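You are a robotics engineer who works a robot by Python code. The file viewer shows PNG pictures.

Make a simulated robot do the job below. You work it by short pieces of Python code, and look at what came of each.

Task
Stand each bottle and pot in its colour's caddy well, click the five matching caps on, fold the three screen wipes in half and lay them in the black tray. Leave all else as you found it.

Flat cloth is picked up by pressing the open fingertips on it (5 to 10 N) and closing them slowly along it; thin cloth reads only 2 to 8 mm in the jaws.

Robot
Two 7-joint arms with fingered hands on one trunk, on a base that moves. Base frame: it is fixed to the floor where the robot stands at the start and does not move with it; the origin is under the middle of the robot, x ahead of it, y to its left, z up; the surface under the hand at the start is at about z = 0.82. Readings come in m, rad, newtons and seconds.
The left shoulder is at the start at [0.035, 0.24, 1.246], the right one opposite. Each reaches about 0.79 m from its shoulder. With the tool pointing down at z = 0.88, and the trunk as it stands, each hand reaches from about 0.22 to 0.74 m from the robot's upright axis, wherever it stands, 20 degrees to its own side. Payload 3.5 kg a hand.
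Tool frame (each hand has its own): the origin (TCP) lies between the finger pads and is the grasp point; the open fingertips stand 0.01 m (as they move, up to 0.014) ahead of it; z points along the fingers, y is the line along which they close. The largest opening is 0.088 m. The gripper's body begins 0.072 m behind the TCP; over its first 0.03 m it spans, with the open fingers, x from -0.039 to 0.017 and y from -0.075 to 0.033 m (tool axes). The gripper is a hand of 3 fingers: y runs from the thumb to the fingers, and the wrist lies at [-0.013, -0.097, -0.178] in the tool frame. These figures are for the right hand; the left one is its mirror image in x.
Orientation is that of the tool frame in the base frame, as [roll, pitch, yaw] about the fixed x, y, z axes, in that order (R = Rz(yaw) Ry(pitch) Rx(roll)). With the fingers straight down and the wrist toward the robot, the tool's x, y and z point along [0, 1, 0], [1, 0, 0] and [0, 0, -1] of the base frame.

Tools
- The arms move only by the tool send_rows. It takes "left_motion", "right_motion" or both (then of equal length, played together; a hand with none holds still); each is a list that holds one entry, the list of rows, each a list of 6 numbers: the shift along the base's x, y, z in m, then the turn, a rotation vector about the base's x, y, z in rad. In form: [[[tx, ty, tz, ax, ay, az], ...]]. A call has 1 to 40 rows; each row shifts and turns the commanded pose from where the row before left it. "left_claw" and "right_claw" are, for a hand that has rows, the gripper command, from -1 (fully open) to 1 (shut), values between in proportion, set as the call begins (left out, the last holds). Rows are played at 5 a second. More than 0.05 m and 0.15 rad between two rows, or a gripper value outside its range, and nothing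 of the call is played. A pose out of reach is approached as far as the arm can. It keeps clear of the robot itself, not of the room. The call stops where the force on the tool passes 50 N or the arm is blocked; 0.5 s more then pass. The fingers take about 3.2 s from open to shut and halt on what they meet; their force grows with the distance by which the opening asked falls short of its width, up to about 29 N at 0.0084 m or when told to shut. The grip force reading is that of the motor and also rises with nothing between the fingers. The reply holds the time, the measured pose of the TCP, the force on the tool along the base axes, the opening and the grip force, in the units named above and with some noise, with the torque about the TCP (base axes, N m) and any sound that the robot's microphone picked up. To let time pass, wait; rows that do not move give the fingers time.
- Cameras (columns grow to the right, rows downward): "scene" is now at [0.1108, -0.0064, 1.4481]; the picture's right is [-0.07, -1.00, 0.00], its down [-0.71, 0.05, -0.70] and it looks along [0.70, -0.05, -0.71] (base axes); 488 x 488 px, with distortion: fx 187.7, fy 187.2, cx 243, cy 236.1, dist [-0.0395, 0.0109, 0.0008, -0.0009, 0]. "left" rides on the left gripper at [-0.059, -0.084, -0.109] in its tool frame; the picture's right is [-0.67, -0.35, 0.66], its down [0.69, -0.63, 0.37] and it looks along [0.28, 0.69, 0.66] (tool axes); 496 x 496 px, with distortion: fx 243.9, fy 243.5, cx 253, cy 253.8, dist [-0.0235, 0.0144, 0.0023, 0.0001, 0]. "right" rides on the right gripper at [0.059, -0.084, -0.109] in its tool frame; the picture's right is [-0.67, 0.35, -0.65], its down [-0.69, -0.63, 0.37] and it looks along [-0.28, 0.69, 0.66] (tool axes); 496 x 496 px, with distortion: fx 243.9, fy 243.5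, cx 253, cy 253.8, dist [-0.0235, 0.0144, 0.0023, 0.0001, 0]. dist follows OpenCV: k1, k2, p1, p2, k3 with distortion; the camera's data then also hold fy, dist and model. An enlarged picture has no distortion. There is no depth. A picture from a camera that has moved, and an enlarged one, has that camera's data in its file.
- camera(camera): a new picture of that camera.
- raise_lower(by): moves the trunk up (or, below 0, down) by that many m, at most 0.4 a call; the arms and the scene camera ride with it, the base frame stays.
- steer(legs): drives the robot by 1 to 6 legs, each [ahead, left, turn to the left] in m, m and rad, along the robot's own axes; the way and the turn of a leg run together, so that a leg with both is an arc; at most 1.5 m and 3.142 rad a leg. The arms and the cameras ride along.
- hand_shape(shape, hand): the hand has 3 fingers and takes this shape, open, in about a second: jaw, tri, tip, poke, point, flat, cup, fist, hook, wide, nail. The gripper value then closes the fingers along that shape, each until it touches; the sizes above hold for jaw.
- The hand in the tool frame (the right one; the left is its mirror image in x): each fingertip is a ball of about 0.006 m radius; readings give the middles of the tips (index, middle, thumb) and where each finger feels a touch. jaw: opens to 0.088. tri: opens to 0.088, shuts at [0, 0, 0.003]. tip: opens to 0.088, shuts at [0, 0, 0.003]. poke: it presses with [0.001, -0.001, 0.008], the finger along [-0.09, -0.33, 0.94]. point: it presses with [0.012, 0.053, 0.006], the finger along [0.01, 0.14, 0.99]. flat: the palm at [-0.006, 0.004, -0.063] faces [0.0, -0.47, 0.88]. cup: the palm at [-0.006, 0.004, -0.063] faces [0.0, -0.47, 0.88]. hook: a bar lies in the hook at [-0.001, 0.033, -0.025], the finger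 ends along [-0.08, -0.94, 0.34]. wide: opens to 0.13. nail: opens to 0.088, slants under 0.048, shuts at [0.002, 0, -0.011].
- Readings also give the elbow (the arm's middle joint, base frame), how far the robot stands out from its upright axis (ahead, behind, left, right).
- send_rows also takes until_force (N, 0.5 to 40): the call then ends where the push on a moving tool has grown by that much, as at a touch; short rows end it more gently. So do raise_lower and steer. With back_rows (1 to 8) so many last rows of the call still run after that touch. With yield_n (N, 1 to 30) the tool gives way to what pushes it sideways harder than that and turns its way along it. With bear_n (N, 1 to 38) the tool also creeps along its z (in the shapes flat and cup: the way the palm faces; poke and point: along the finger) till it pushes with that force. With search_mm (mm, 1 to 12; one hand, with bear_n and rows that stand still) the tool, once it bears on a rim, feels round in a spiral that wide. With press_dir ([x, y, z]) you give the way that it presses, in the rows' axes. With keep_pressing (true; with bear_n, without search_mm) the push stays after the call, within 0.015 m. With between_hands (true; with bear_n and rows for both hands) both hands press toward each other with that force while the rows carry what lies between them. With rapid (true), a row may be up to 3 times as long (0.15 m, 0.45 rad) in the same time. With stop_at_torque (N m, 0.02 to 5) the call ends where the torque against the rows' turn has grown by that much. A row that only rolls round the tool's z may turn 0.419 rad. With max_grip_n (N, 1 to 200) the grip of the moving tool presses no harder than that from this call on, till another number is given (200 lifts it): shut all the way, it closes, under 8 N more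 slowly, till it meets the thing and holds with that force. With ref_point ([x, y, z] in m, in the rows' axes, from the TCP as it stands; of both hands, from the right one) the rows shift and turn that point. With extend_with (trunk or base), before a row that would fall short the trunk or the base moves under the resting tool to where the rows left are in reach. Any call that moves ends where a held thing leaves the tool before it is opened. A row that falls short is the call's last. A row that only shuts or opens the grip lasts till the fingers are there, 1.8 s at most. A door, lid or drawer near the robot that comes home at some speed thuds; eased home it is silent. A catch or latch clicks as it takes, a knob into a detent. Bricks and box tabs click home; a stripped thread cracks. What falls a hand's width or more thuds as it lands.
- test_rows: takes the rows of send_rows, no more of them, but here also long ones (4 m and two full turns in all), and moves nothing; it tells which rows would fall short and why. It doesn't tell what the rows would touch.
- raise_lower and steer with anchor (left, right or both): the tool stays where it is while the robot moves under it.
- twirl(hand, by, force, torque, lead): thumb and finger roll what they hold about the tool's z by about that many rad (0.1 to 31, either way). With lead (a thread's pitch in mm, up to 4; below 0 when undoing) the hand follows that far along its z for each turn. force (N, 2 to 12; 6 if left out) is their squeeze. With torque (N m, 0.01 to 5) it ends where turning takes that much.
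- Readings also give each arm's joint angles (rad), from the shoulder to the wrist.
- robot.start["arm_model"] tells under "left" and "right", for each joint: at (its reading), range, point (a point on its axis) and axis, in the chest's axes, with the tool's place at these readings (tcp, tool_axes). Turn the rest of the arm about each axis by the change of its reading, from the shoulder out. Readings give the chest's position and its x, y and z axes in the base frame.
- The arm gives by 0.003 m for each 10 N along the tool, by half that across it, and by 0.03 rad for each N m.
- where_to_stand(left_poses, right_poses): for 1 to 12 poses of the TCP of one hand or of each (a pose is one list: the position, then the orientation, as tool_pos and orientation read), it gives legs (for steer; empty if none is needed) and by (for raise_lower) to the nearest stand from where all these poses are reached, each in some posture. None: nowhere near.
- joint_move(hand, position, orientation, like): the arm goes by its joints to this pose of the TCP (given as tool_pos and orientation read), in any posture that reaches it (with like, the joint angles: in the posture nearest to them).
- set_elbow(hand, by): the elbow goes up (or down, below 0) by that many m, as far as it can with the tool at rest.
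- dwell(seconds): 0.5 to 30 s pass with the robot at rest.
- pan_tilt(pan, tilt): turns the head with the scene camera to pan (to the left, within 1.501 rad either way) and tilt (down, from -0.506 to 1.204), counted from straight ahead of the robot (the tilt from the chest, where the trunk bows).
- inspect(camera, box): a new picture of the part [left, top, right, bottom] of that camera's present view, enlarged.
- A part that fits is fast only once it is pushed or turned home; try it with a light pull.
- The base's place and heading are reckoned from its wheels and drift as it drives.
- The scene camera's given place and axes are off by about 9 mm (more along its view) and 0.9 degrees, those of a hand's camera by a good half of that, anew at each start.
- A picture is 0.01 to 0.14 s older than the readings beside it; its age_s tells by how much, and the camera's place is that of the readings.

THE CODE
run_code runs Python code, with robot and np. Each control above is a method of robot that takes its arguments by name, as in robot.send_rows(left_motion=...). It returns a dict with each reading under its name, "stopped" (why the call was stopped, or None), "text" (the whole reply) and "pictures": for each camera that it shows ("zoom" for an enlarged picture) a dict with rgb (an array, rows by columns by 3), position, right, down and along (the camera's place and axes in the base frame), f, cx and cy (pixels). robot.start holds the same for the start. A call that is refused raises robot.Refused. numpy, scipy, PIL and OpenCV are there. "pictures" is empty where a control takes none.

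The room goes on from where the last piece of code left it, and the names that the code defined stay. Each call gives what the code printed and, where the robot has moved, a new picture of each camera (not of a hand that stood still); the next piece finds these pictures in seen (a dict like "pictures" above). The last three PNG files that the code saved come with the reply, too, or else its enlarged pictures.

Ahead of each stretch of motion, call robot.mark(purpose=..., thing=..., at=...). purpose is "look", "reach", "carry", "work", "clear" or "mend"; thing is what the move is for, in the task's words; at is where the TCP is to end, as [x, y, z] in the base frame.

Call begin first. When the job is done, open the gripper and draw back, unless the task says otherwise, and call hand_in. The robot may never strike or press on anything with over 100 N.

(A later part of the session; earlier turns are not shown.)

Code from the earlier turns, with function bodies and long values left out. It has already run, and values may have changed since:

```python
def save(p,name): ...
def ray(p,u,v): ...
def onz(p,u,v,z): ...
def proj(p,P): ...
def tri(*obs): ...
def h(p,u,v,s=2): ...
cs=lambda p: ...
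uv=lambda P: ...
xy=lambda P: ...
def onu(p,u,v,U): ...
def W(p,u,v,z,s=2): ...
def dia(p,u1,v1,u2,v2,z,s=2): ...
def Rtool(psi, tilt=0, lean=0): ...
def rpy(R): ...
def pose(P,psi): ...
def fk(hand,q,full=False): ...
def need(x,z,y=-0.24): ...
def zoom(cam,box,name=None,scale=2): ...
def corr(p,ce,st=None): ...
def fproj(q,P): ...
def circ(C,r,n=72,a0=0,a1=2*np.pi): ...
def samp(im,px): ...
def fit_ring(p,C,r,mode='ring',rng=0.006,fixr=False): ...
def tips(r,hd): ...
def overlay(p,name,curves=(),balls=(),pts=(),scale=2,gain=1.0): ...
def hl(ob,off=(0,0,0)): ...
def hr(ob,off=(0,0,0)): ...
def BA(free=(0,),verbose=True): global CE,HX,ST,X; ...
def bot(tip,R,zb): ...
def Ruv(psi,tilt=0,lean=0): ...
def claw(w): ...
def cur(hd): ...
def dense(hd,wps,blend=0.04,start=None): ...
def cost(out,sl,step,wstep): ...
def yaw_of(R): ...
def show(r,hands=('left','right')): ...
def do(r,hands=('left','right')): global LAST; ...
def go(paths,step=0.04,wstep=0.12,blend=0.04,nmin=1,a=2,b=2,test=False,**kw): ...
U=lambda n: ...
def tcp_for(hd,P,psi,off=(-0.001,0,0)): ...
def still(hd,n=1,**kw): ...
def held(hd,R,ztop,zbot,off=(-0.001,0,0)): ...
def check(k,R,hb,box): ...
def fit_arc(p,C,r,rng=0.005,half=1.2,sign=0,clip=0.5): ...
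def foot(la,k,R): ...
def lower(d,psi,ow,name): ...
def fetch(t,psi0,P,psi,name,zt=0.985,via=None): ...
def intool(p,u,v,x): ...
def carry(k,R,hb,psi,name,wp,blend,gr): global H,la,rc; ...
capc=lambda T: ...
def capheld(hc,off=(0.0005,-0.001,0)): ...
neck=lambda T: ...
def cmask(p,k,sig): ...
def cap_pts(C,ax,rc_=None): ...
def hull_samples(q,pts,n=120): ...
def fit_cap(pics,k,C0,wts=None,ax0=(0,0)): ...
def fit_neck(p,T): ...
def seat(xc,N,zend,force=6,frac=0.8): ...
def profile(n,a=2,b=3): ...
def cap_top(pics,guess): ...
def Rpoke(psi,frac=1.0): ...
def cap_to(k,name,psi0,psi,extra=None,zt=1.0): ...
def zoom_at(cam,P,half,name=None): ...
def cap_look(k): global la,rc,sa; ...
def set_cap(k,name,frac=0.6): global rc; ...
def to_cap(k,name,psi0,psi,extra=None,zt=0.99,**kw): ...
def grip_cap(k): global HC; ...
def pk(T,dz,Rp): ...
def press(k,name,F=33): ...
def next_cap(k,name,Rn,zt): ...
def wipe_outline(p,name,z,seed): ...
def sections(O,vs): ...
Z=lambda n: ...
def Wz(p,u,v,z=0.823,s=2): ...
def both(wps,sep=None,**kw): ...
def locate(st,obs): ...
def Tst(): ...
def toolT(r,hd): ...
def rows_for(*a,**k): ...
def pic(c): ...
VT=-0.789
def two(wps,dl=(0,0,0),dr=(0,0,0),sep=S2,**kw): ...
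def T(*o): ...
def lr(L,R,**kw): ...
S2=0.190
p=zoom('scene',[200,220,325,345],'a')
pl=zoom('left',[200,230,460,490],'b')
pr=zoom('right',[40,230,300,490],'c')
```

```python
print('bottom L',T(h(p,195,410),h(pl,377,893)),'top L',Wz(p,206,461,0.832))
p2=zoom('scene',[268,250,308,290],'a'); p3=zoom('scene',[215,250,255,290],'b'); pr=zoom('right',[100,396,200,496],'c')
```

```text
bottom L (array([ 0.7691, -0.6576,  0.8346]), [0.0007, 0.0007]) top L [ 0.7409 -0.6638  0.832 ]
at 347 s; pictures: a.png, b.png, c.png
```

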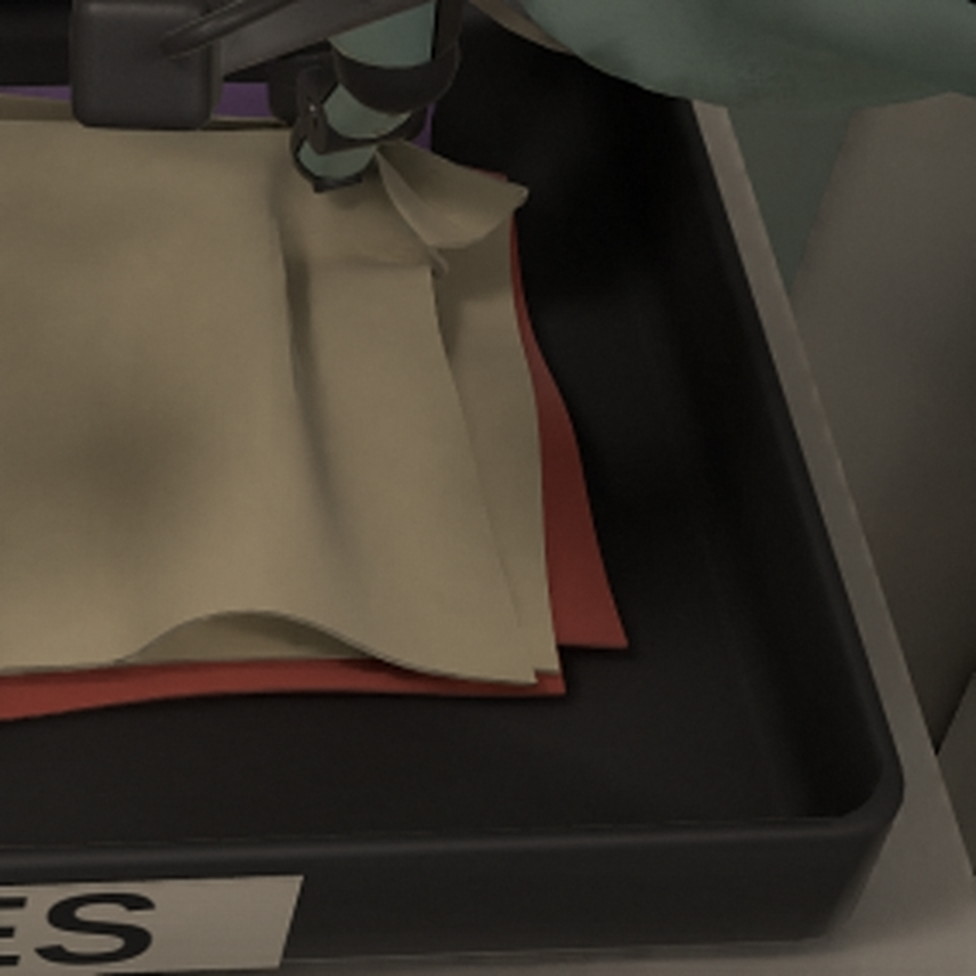

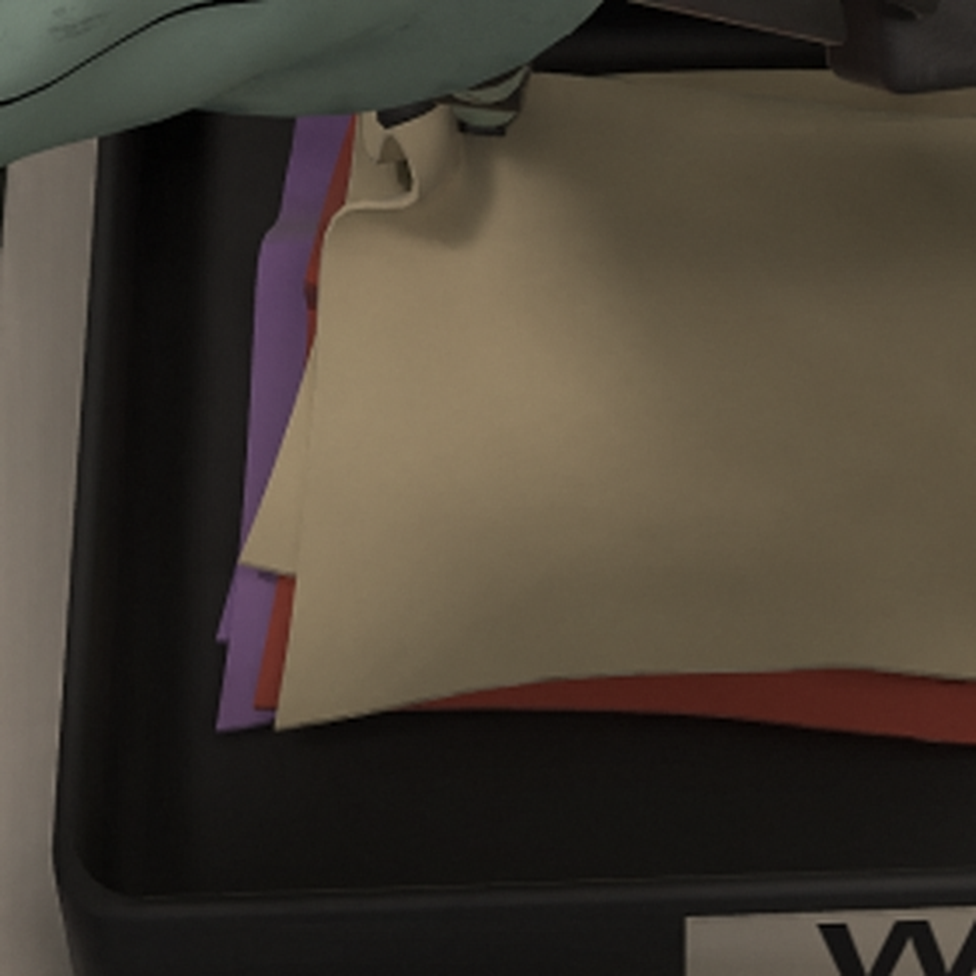

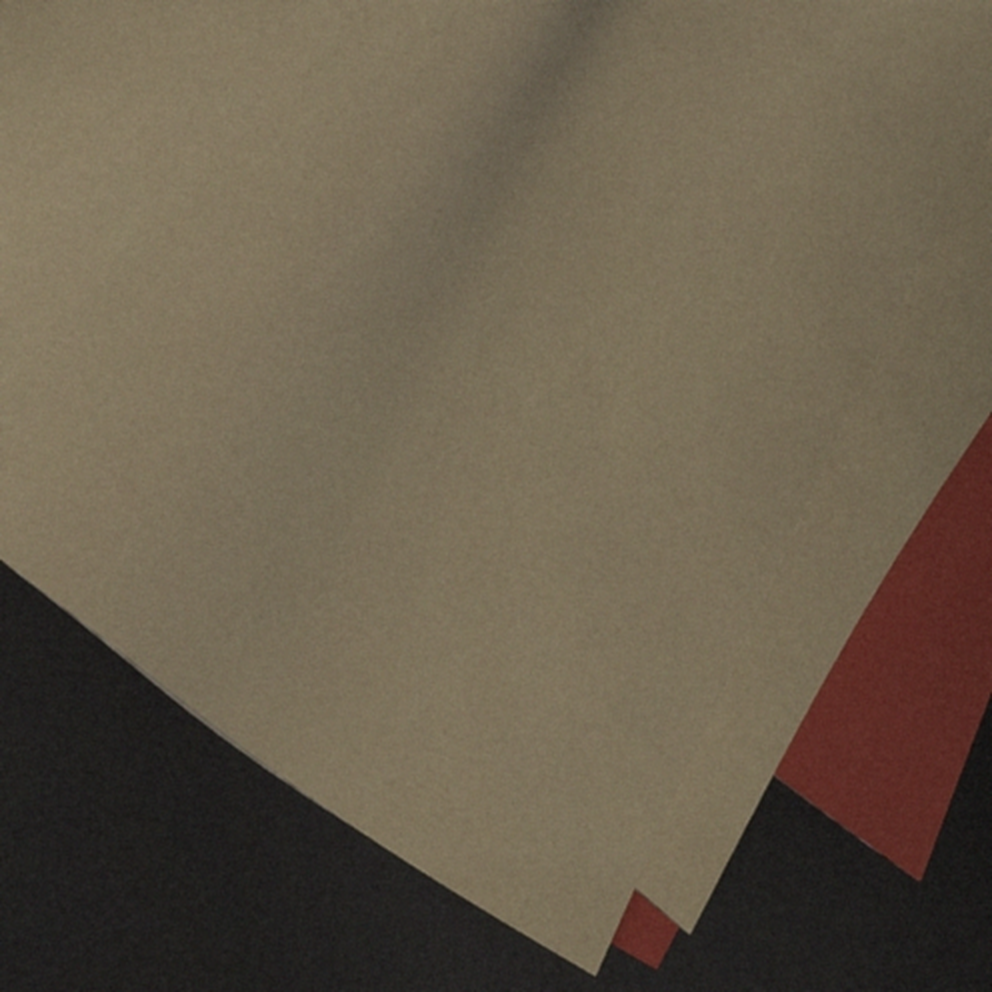

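```python
robot.mark(purpose='clear',thing='beige wipe',at=list(xy((0.843,VT+S2/2,0.859))))
r=lr([(0.843,0.859)],[(0.838,0.857)],nmin=5,left_claw=claw(0.022),right_claw=claw(0.022))
p=zoom('scene',[200,220,325,345],'a'); pl=zoom('left',[200,230,460,490],'b'); pr=zoom('right',[60,200,330,470],'c')
```

```text
t 349.1 stopped None
left uv [ 0.8433 -0.6947  0.859 ] yaw -0.004 zax [-0.     0.003 -1.   ] F [-1.7  0.2 -0.6] open 0.0234 grip 0.1 elbow [ 0.561 -0.466  1.121] q [1.189, 0.209, -1.272, 0.935, 0.901, -1.159, 1.496]
right uv [ 0.8376 -0.8838  0.8571] yaw -0.002 zax [ 0.002 -0.    -1.   ] F [0.8 0.6 1.3] open 0.0211 grip 0.1 elbow [ 0.53  -1.066  1.123] q [0.974, 0.754, -1.18, 1.375, 0.897, -1.084, 1.405]
  > left joints allow a turn about the tool's z of: [0.698, -0.698]
  > right joints allow a turn about the tool's z of: [1.571, -0.524]
at 349 s; pictures: scene, right, left, a.png, b.png, c.png
```

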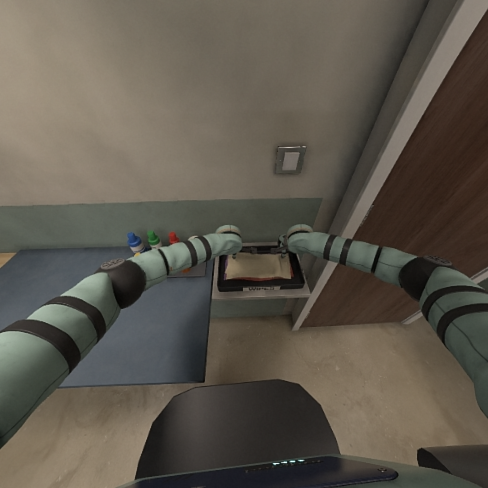

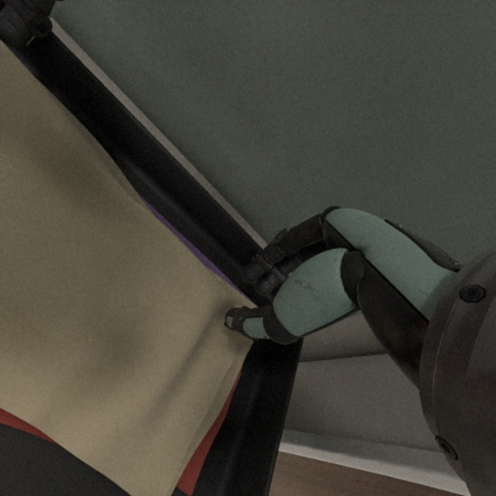

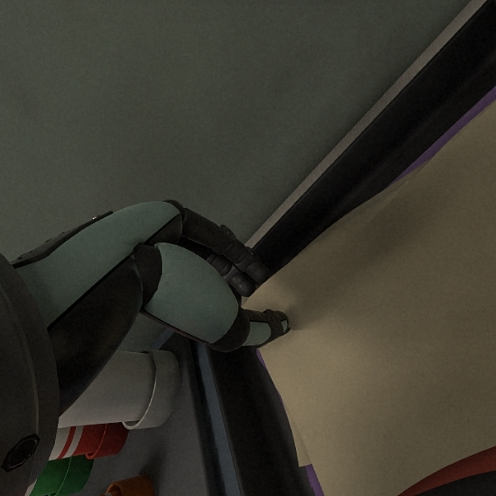

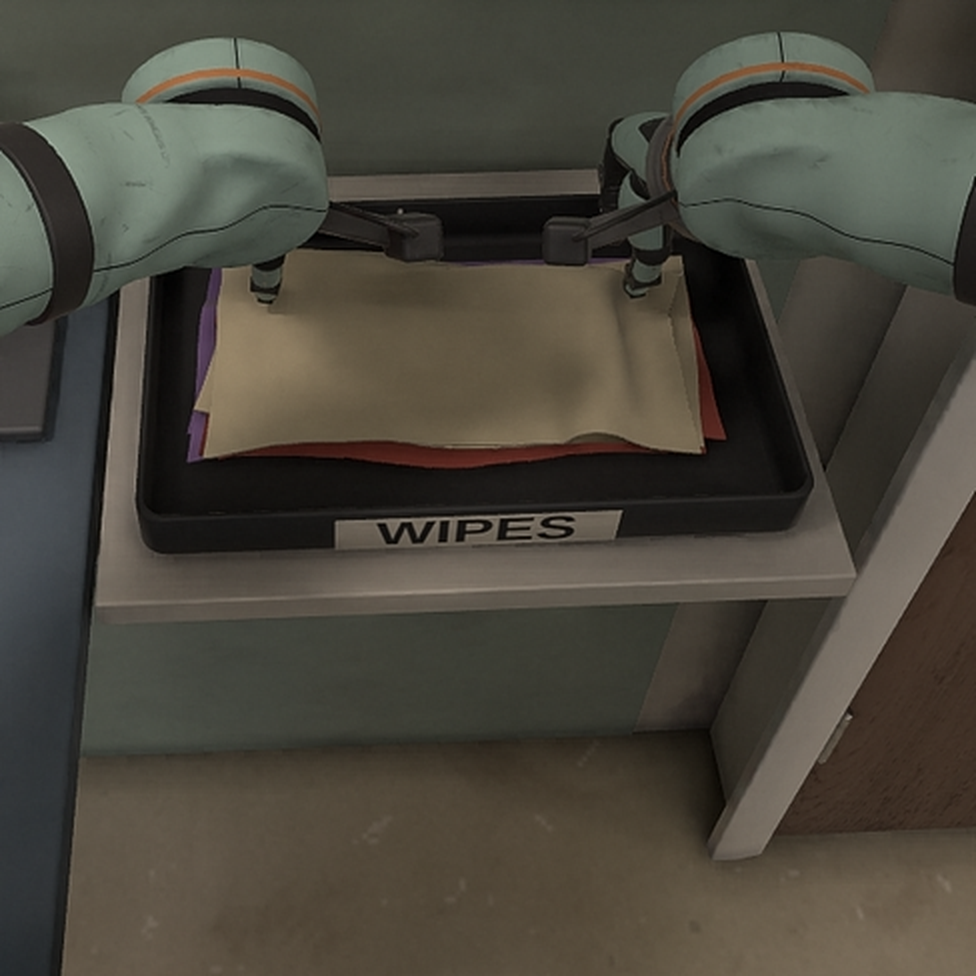

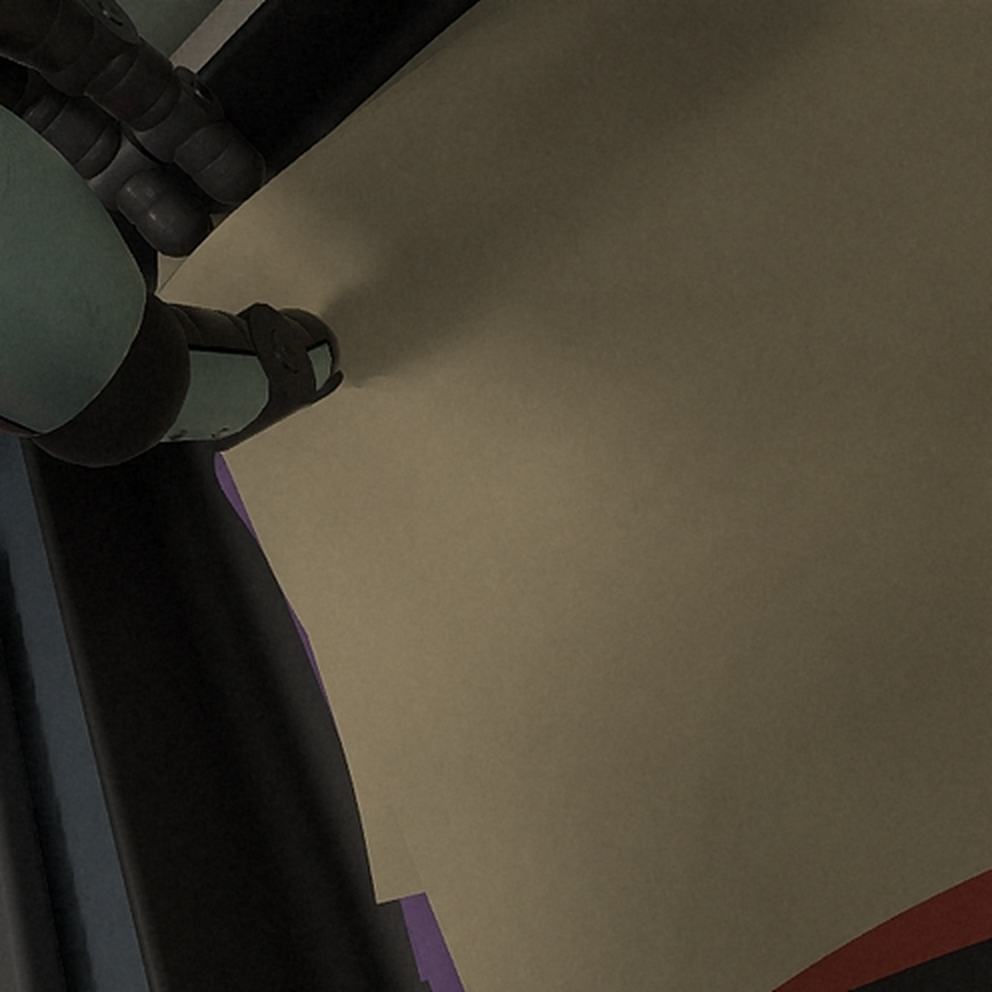

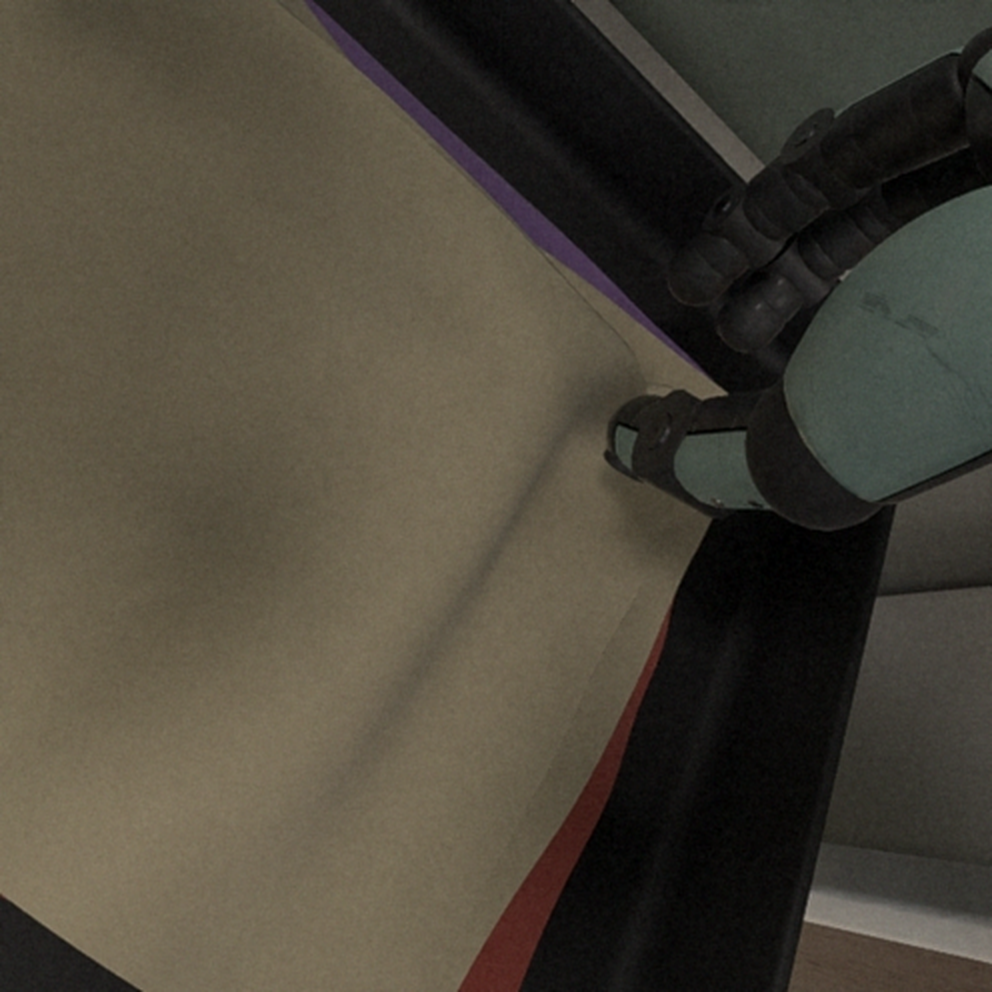

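```python
robot.mark(purpose='clear',thing='beige wipe',at=list(xy((0.80,VT+S2/2,0.94))))
r=lr([(0.845,0.89),(0.80,0.94)],[(0.839,0.888),(0.80,0.94)],step=0.02,blend=0.02,a=2,b=1)
p=zoom('scene',[205,225,315,305],'a'); pl=zoom('left',[230,140,496,406],'b'); pr=zoom('right',[30,130,310,410],'c')
```

```text
t 351.0 stopped None
left uv [ 0.7992 -0.6938  0.9407] yaw 0.001 zax [ 0.002  0.    -1.   ] F [-1.2 -1.2  0.4] open 0.0234 grip 0.0 elbow [ 0.572 -0.414  1.149] q [1.232, 0.4, -1.225, 1.407, 1.059, -1.529, 1.745]
right uv [ 0.8    -0.8839  0.9402] yaw -0.004 zax [ 0.004 -0.    -1.   ] F [2.1 0.1 0.3] open 0.0211 grip 0.2 elbow [ 0.52  -1.106  1.166] q [1.031, 0.937, -1.138, 1.731, 1.059, -1.339, 1.564]
  > left joints allow a turn about the tool's z of: [1.745, -1.222]
  > right joints allow a turn about the tool's z of: [1.047, -2.269]
at 351 s; pictures: scene, right, left, a.png, b.png, c.png
```

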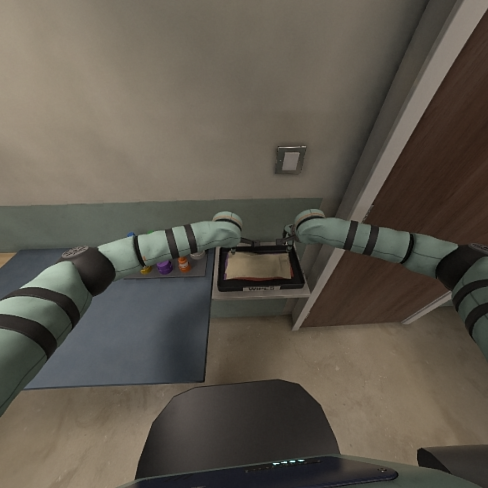

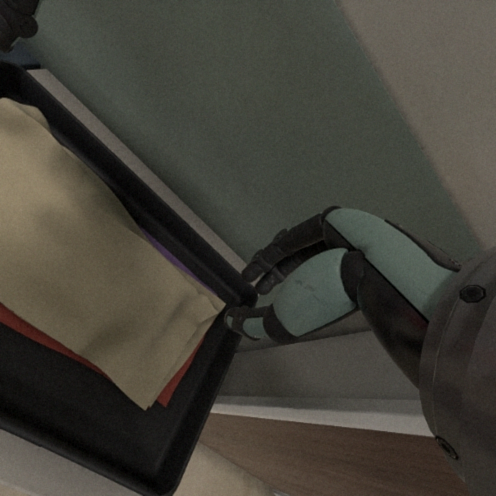

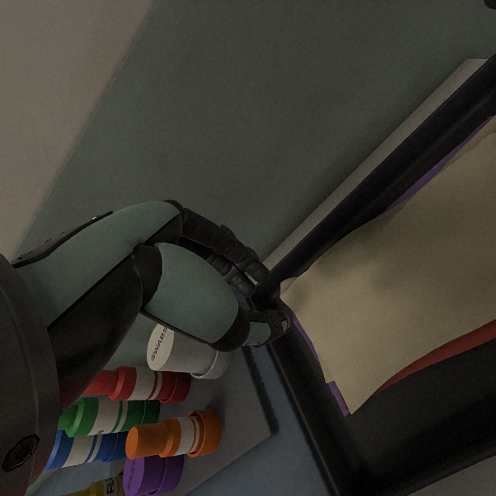

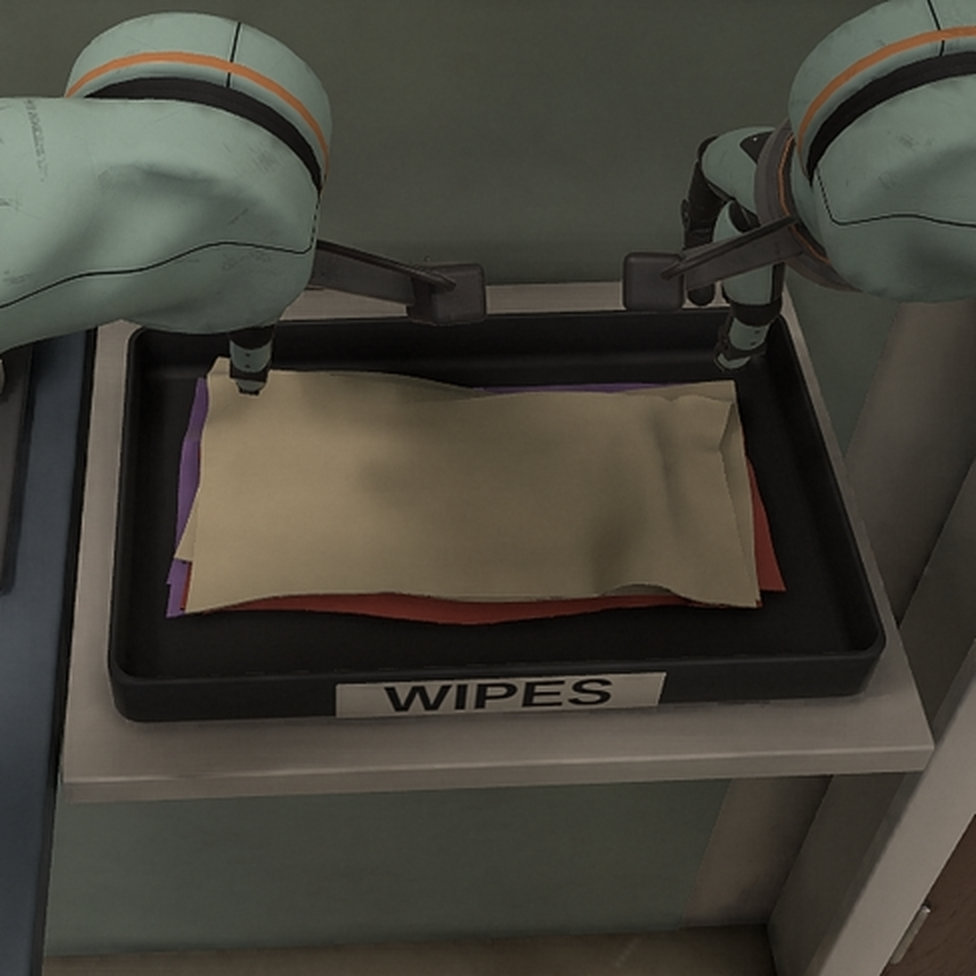

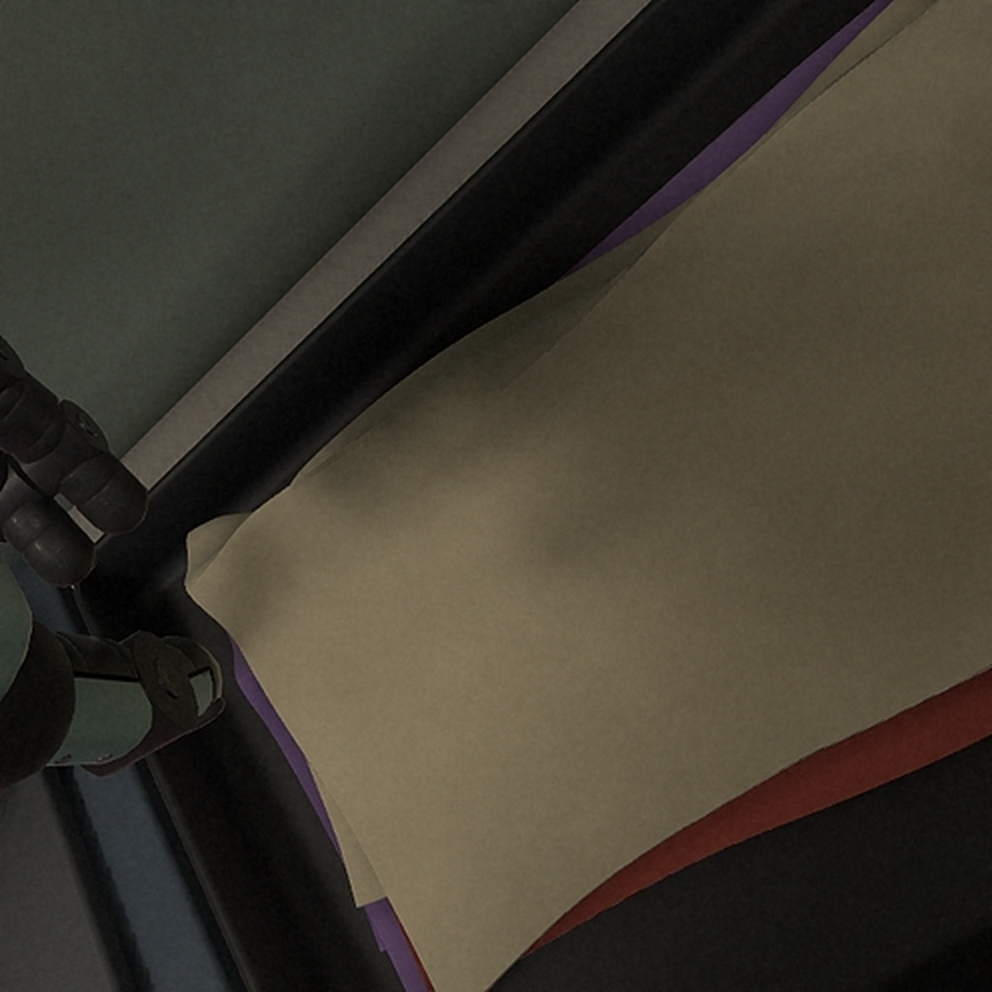

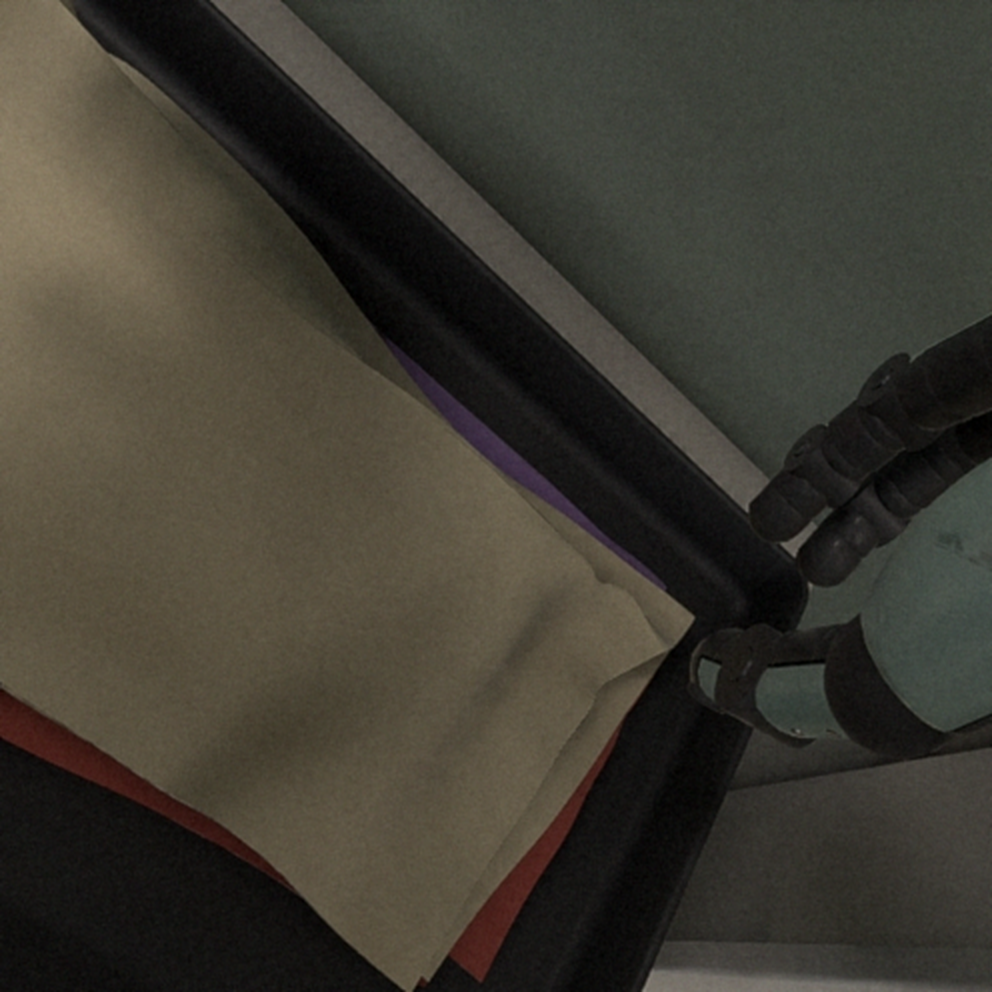

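```python
print('fold left end',T(h(p,214,358),h(pl,188,537)),'fold right end',T(h(p,733,380),h(pr,694,618)))
robot.mark(purpose='clear',thing='beige wipe',at=list(xy((0.60,-0.62,0.97))))
r=go({'left':[((0.70,-0.68,0.965),Ruv(0)),((0.60,-0.62,0.97),Ruv(0))],'right':[((0.70,-0.895,0.965),Ruv(0)),((0.60,-0.92,0.97),Ruv(0))]},step=0.03,blend=0.04,nmin=10,a=1,b=3,left_claw=-1,right_claw=-1)
p=zoom('scene',[115,215,315,305],'a'); zoom('left',[150,20,400,270],'b')
```

```text
fold left end (array([ 0.8656, -0.675 ,  0.8516]), [0.0003, 0.0003]) fold right end (array([ 0.8434, -0.9132,  0.8493]), [0.0004, 0.0004])
t 354.1 stopped None
left uv [ 0.5996 -0.6194  0.9695] yaw 0.001 zax [ 0.002  0.    -1.   ] F [-1.  -1.3  0.5] open 0.0827 grip 0.1 elbow [ 0.538 -0.307  1.15 ] q [1.107, 0.75, -1.319, 2.356, 1.26, -2.126, 2.438]
right uv [ 0.5998 -0.9202  0.9697] yaw 0.001 zax [-0.004  0.002 -1.   ] F [-0.5 -0.1  1.6] open 0.0857 grip 0.0 elbow [ 0.351 -1.135  1.031] q [0.195, 0.822, -0.368, 2.515, 1.108, -2.08, 1.607]
  > left joints allow a turn about the tool's z of: [5.76, -0.175]
  > right joints allow a turn about the tool's z of: [0.349, -5.585]
at 354 s; pictures: scene, right, left, a.png, b.png
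```

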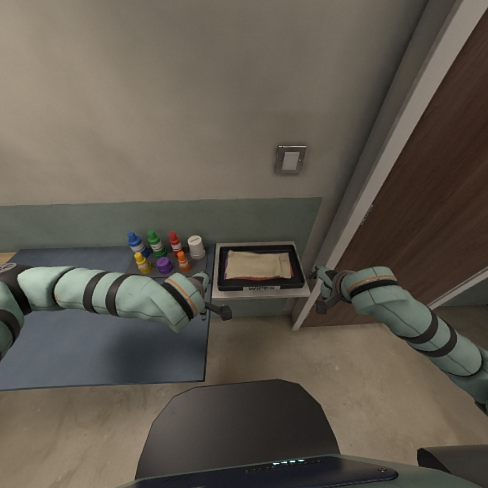

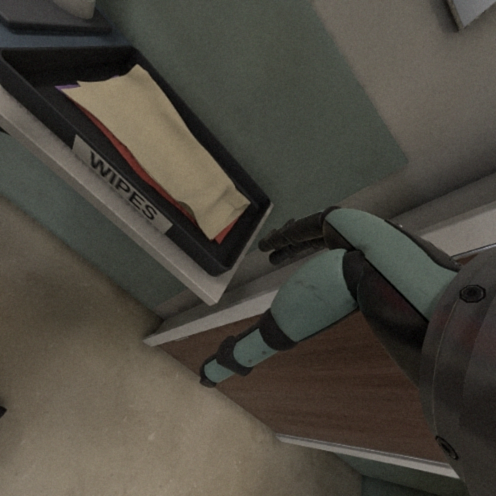

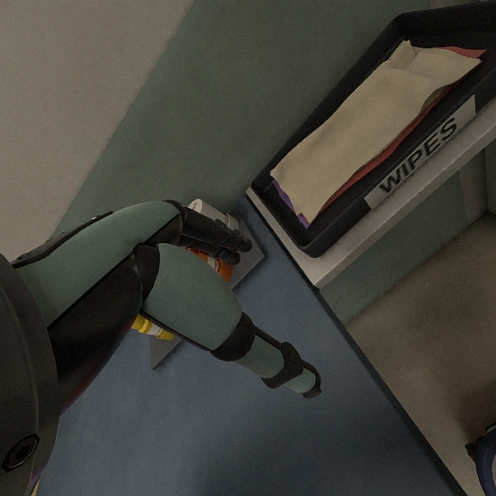

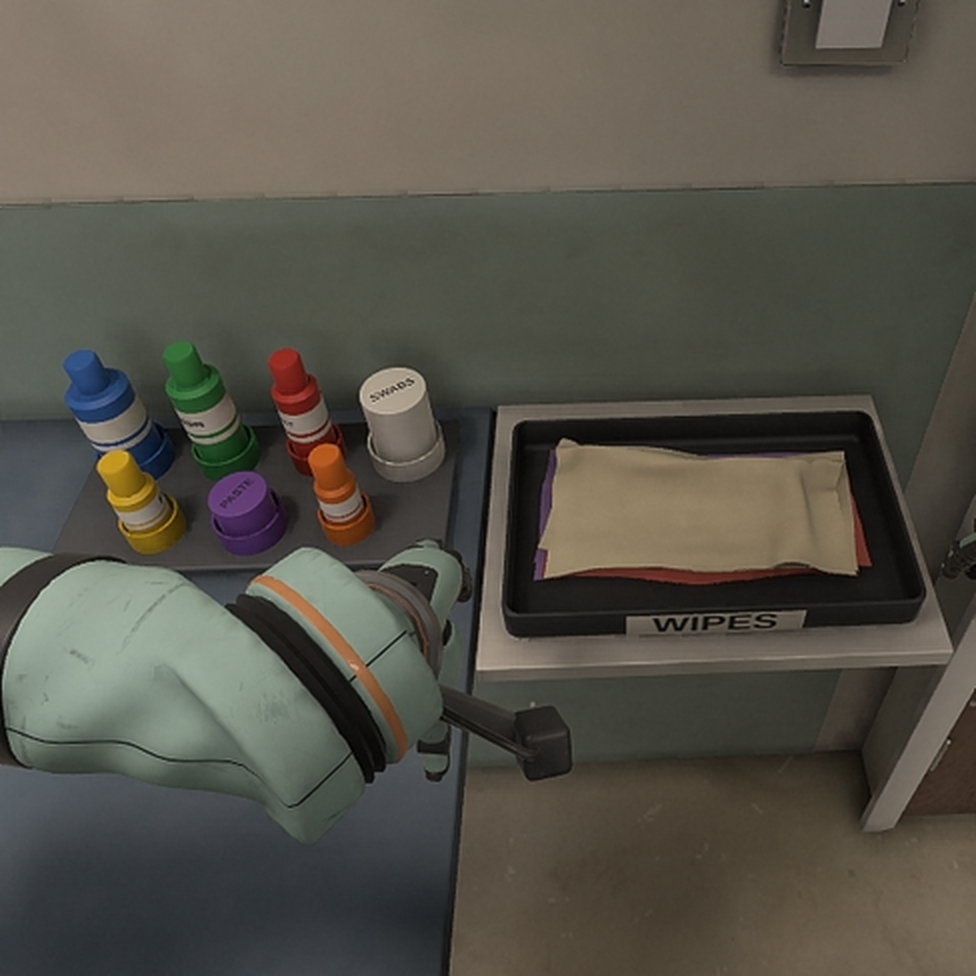

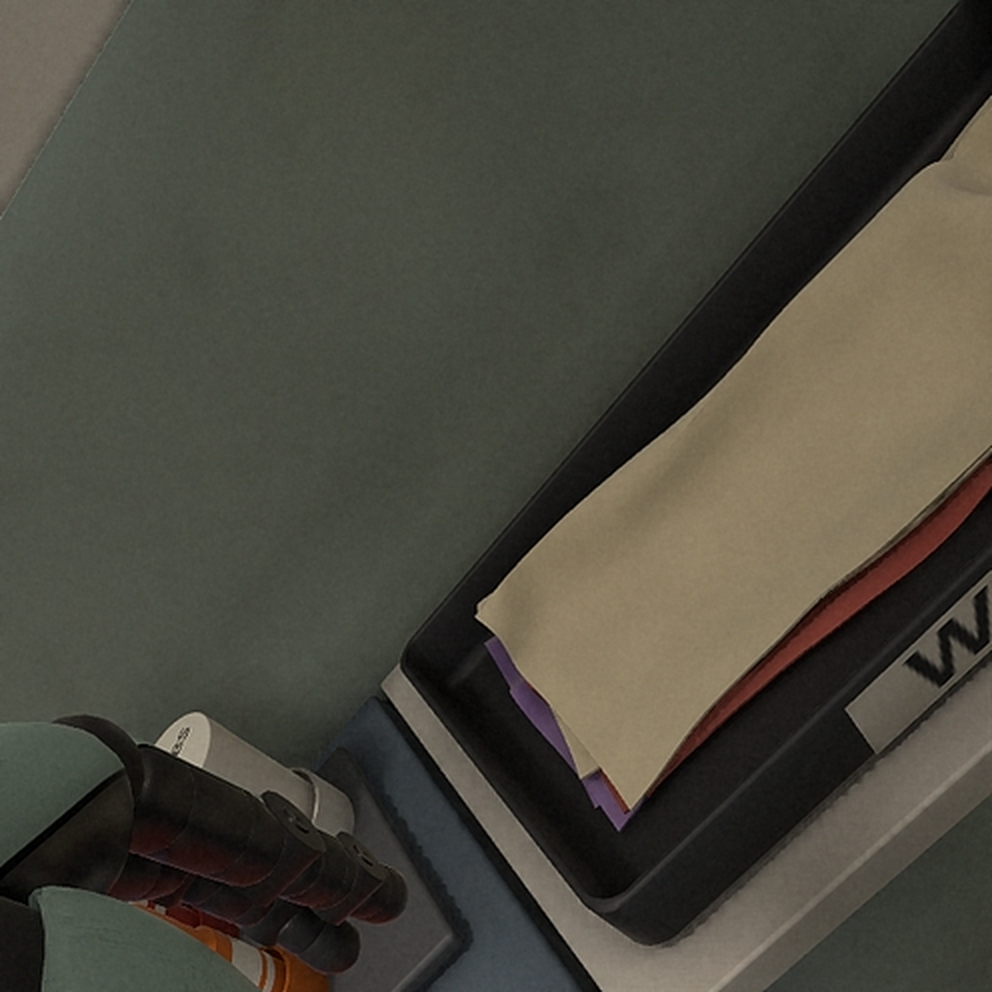

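Request:
hand_in()

```text
Handed in.
```

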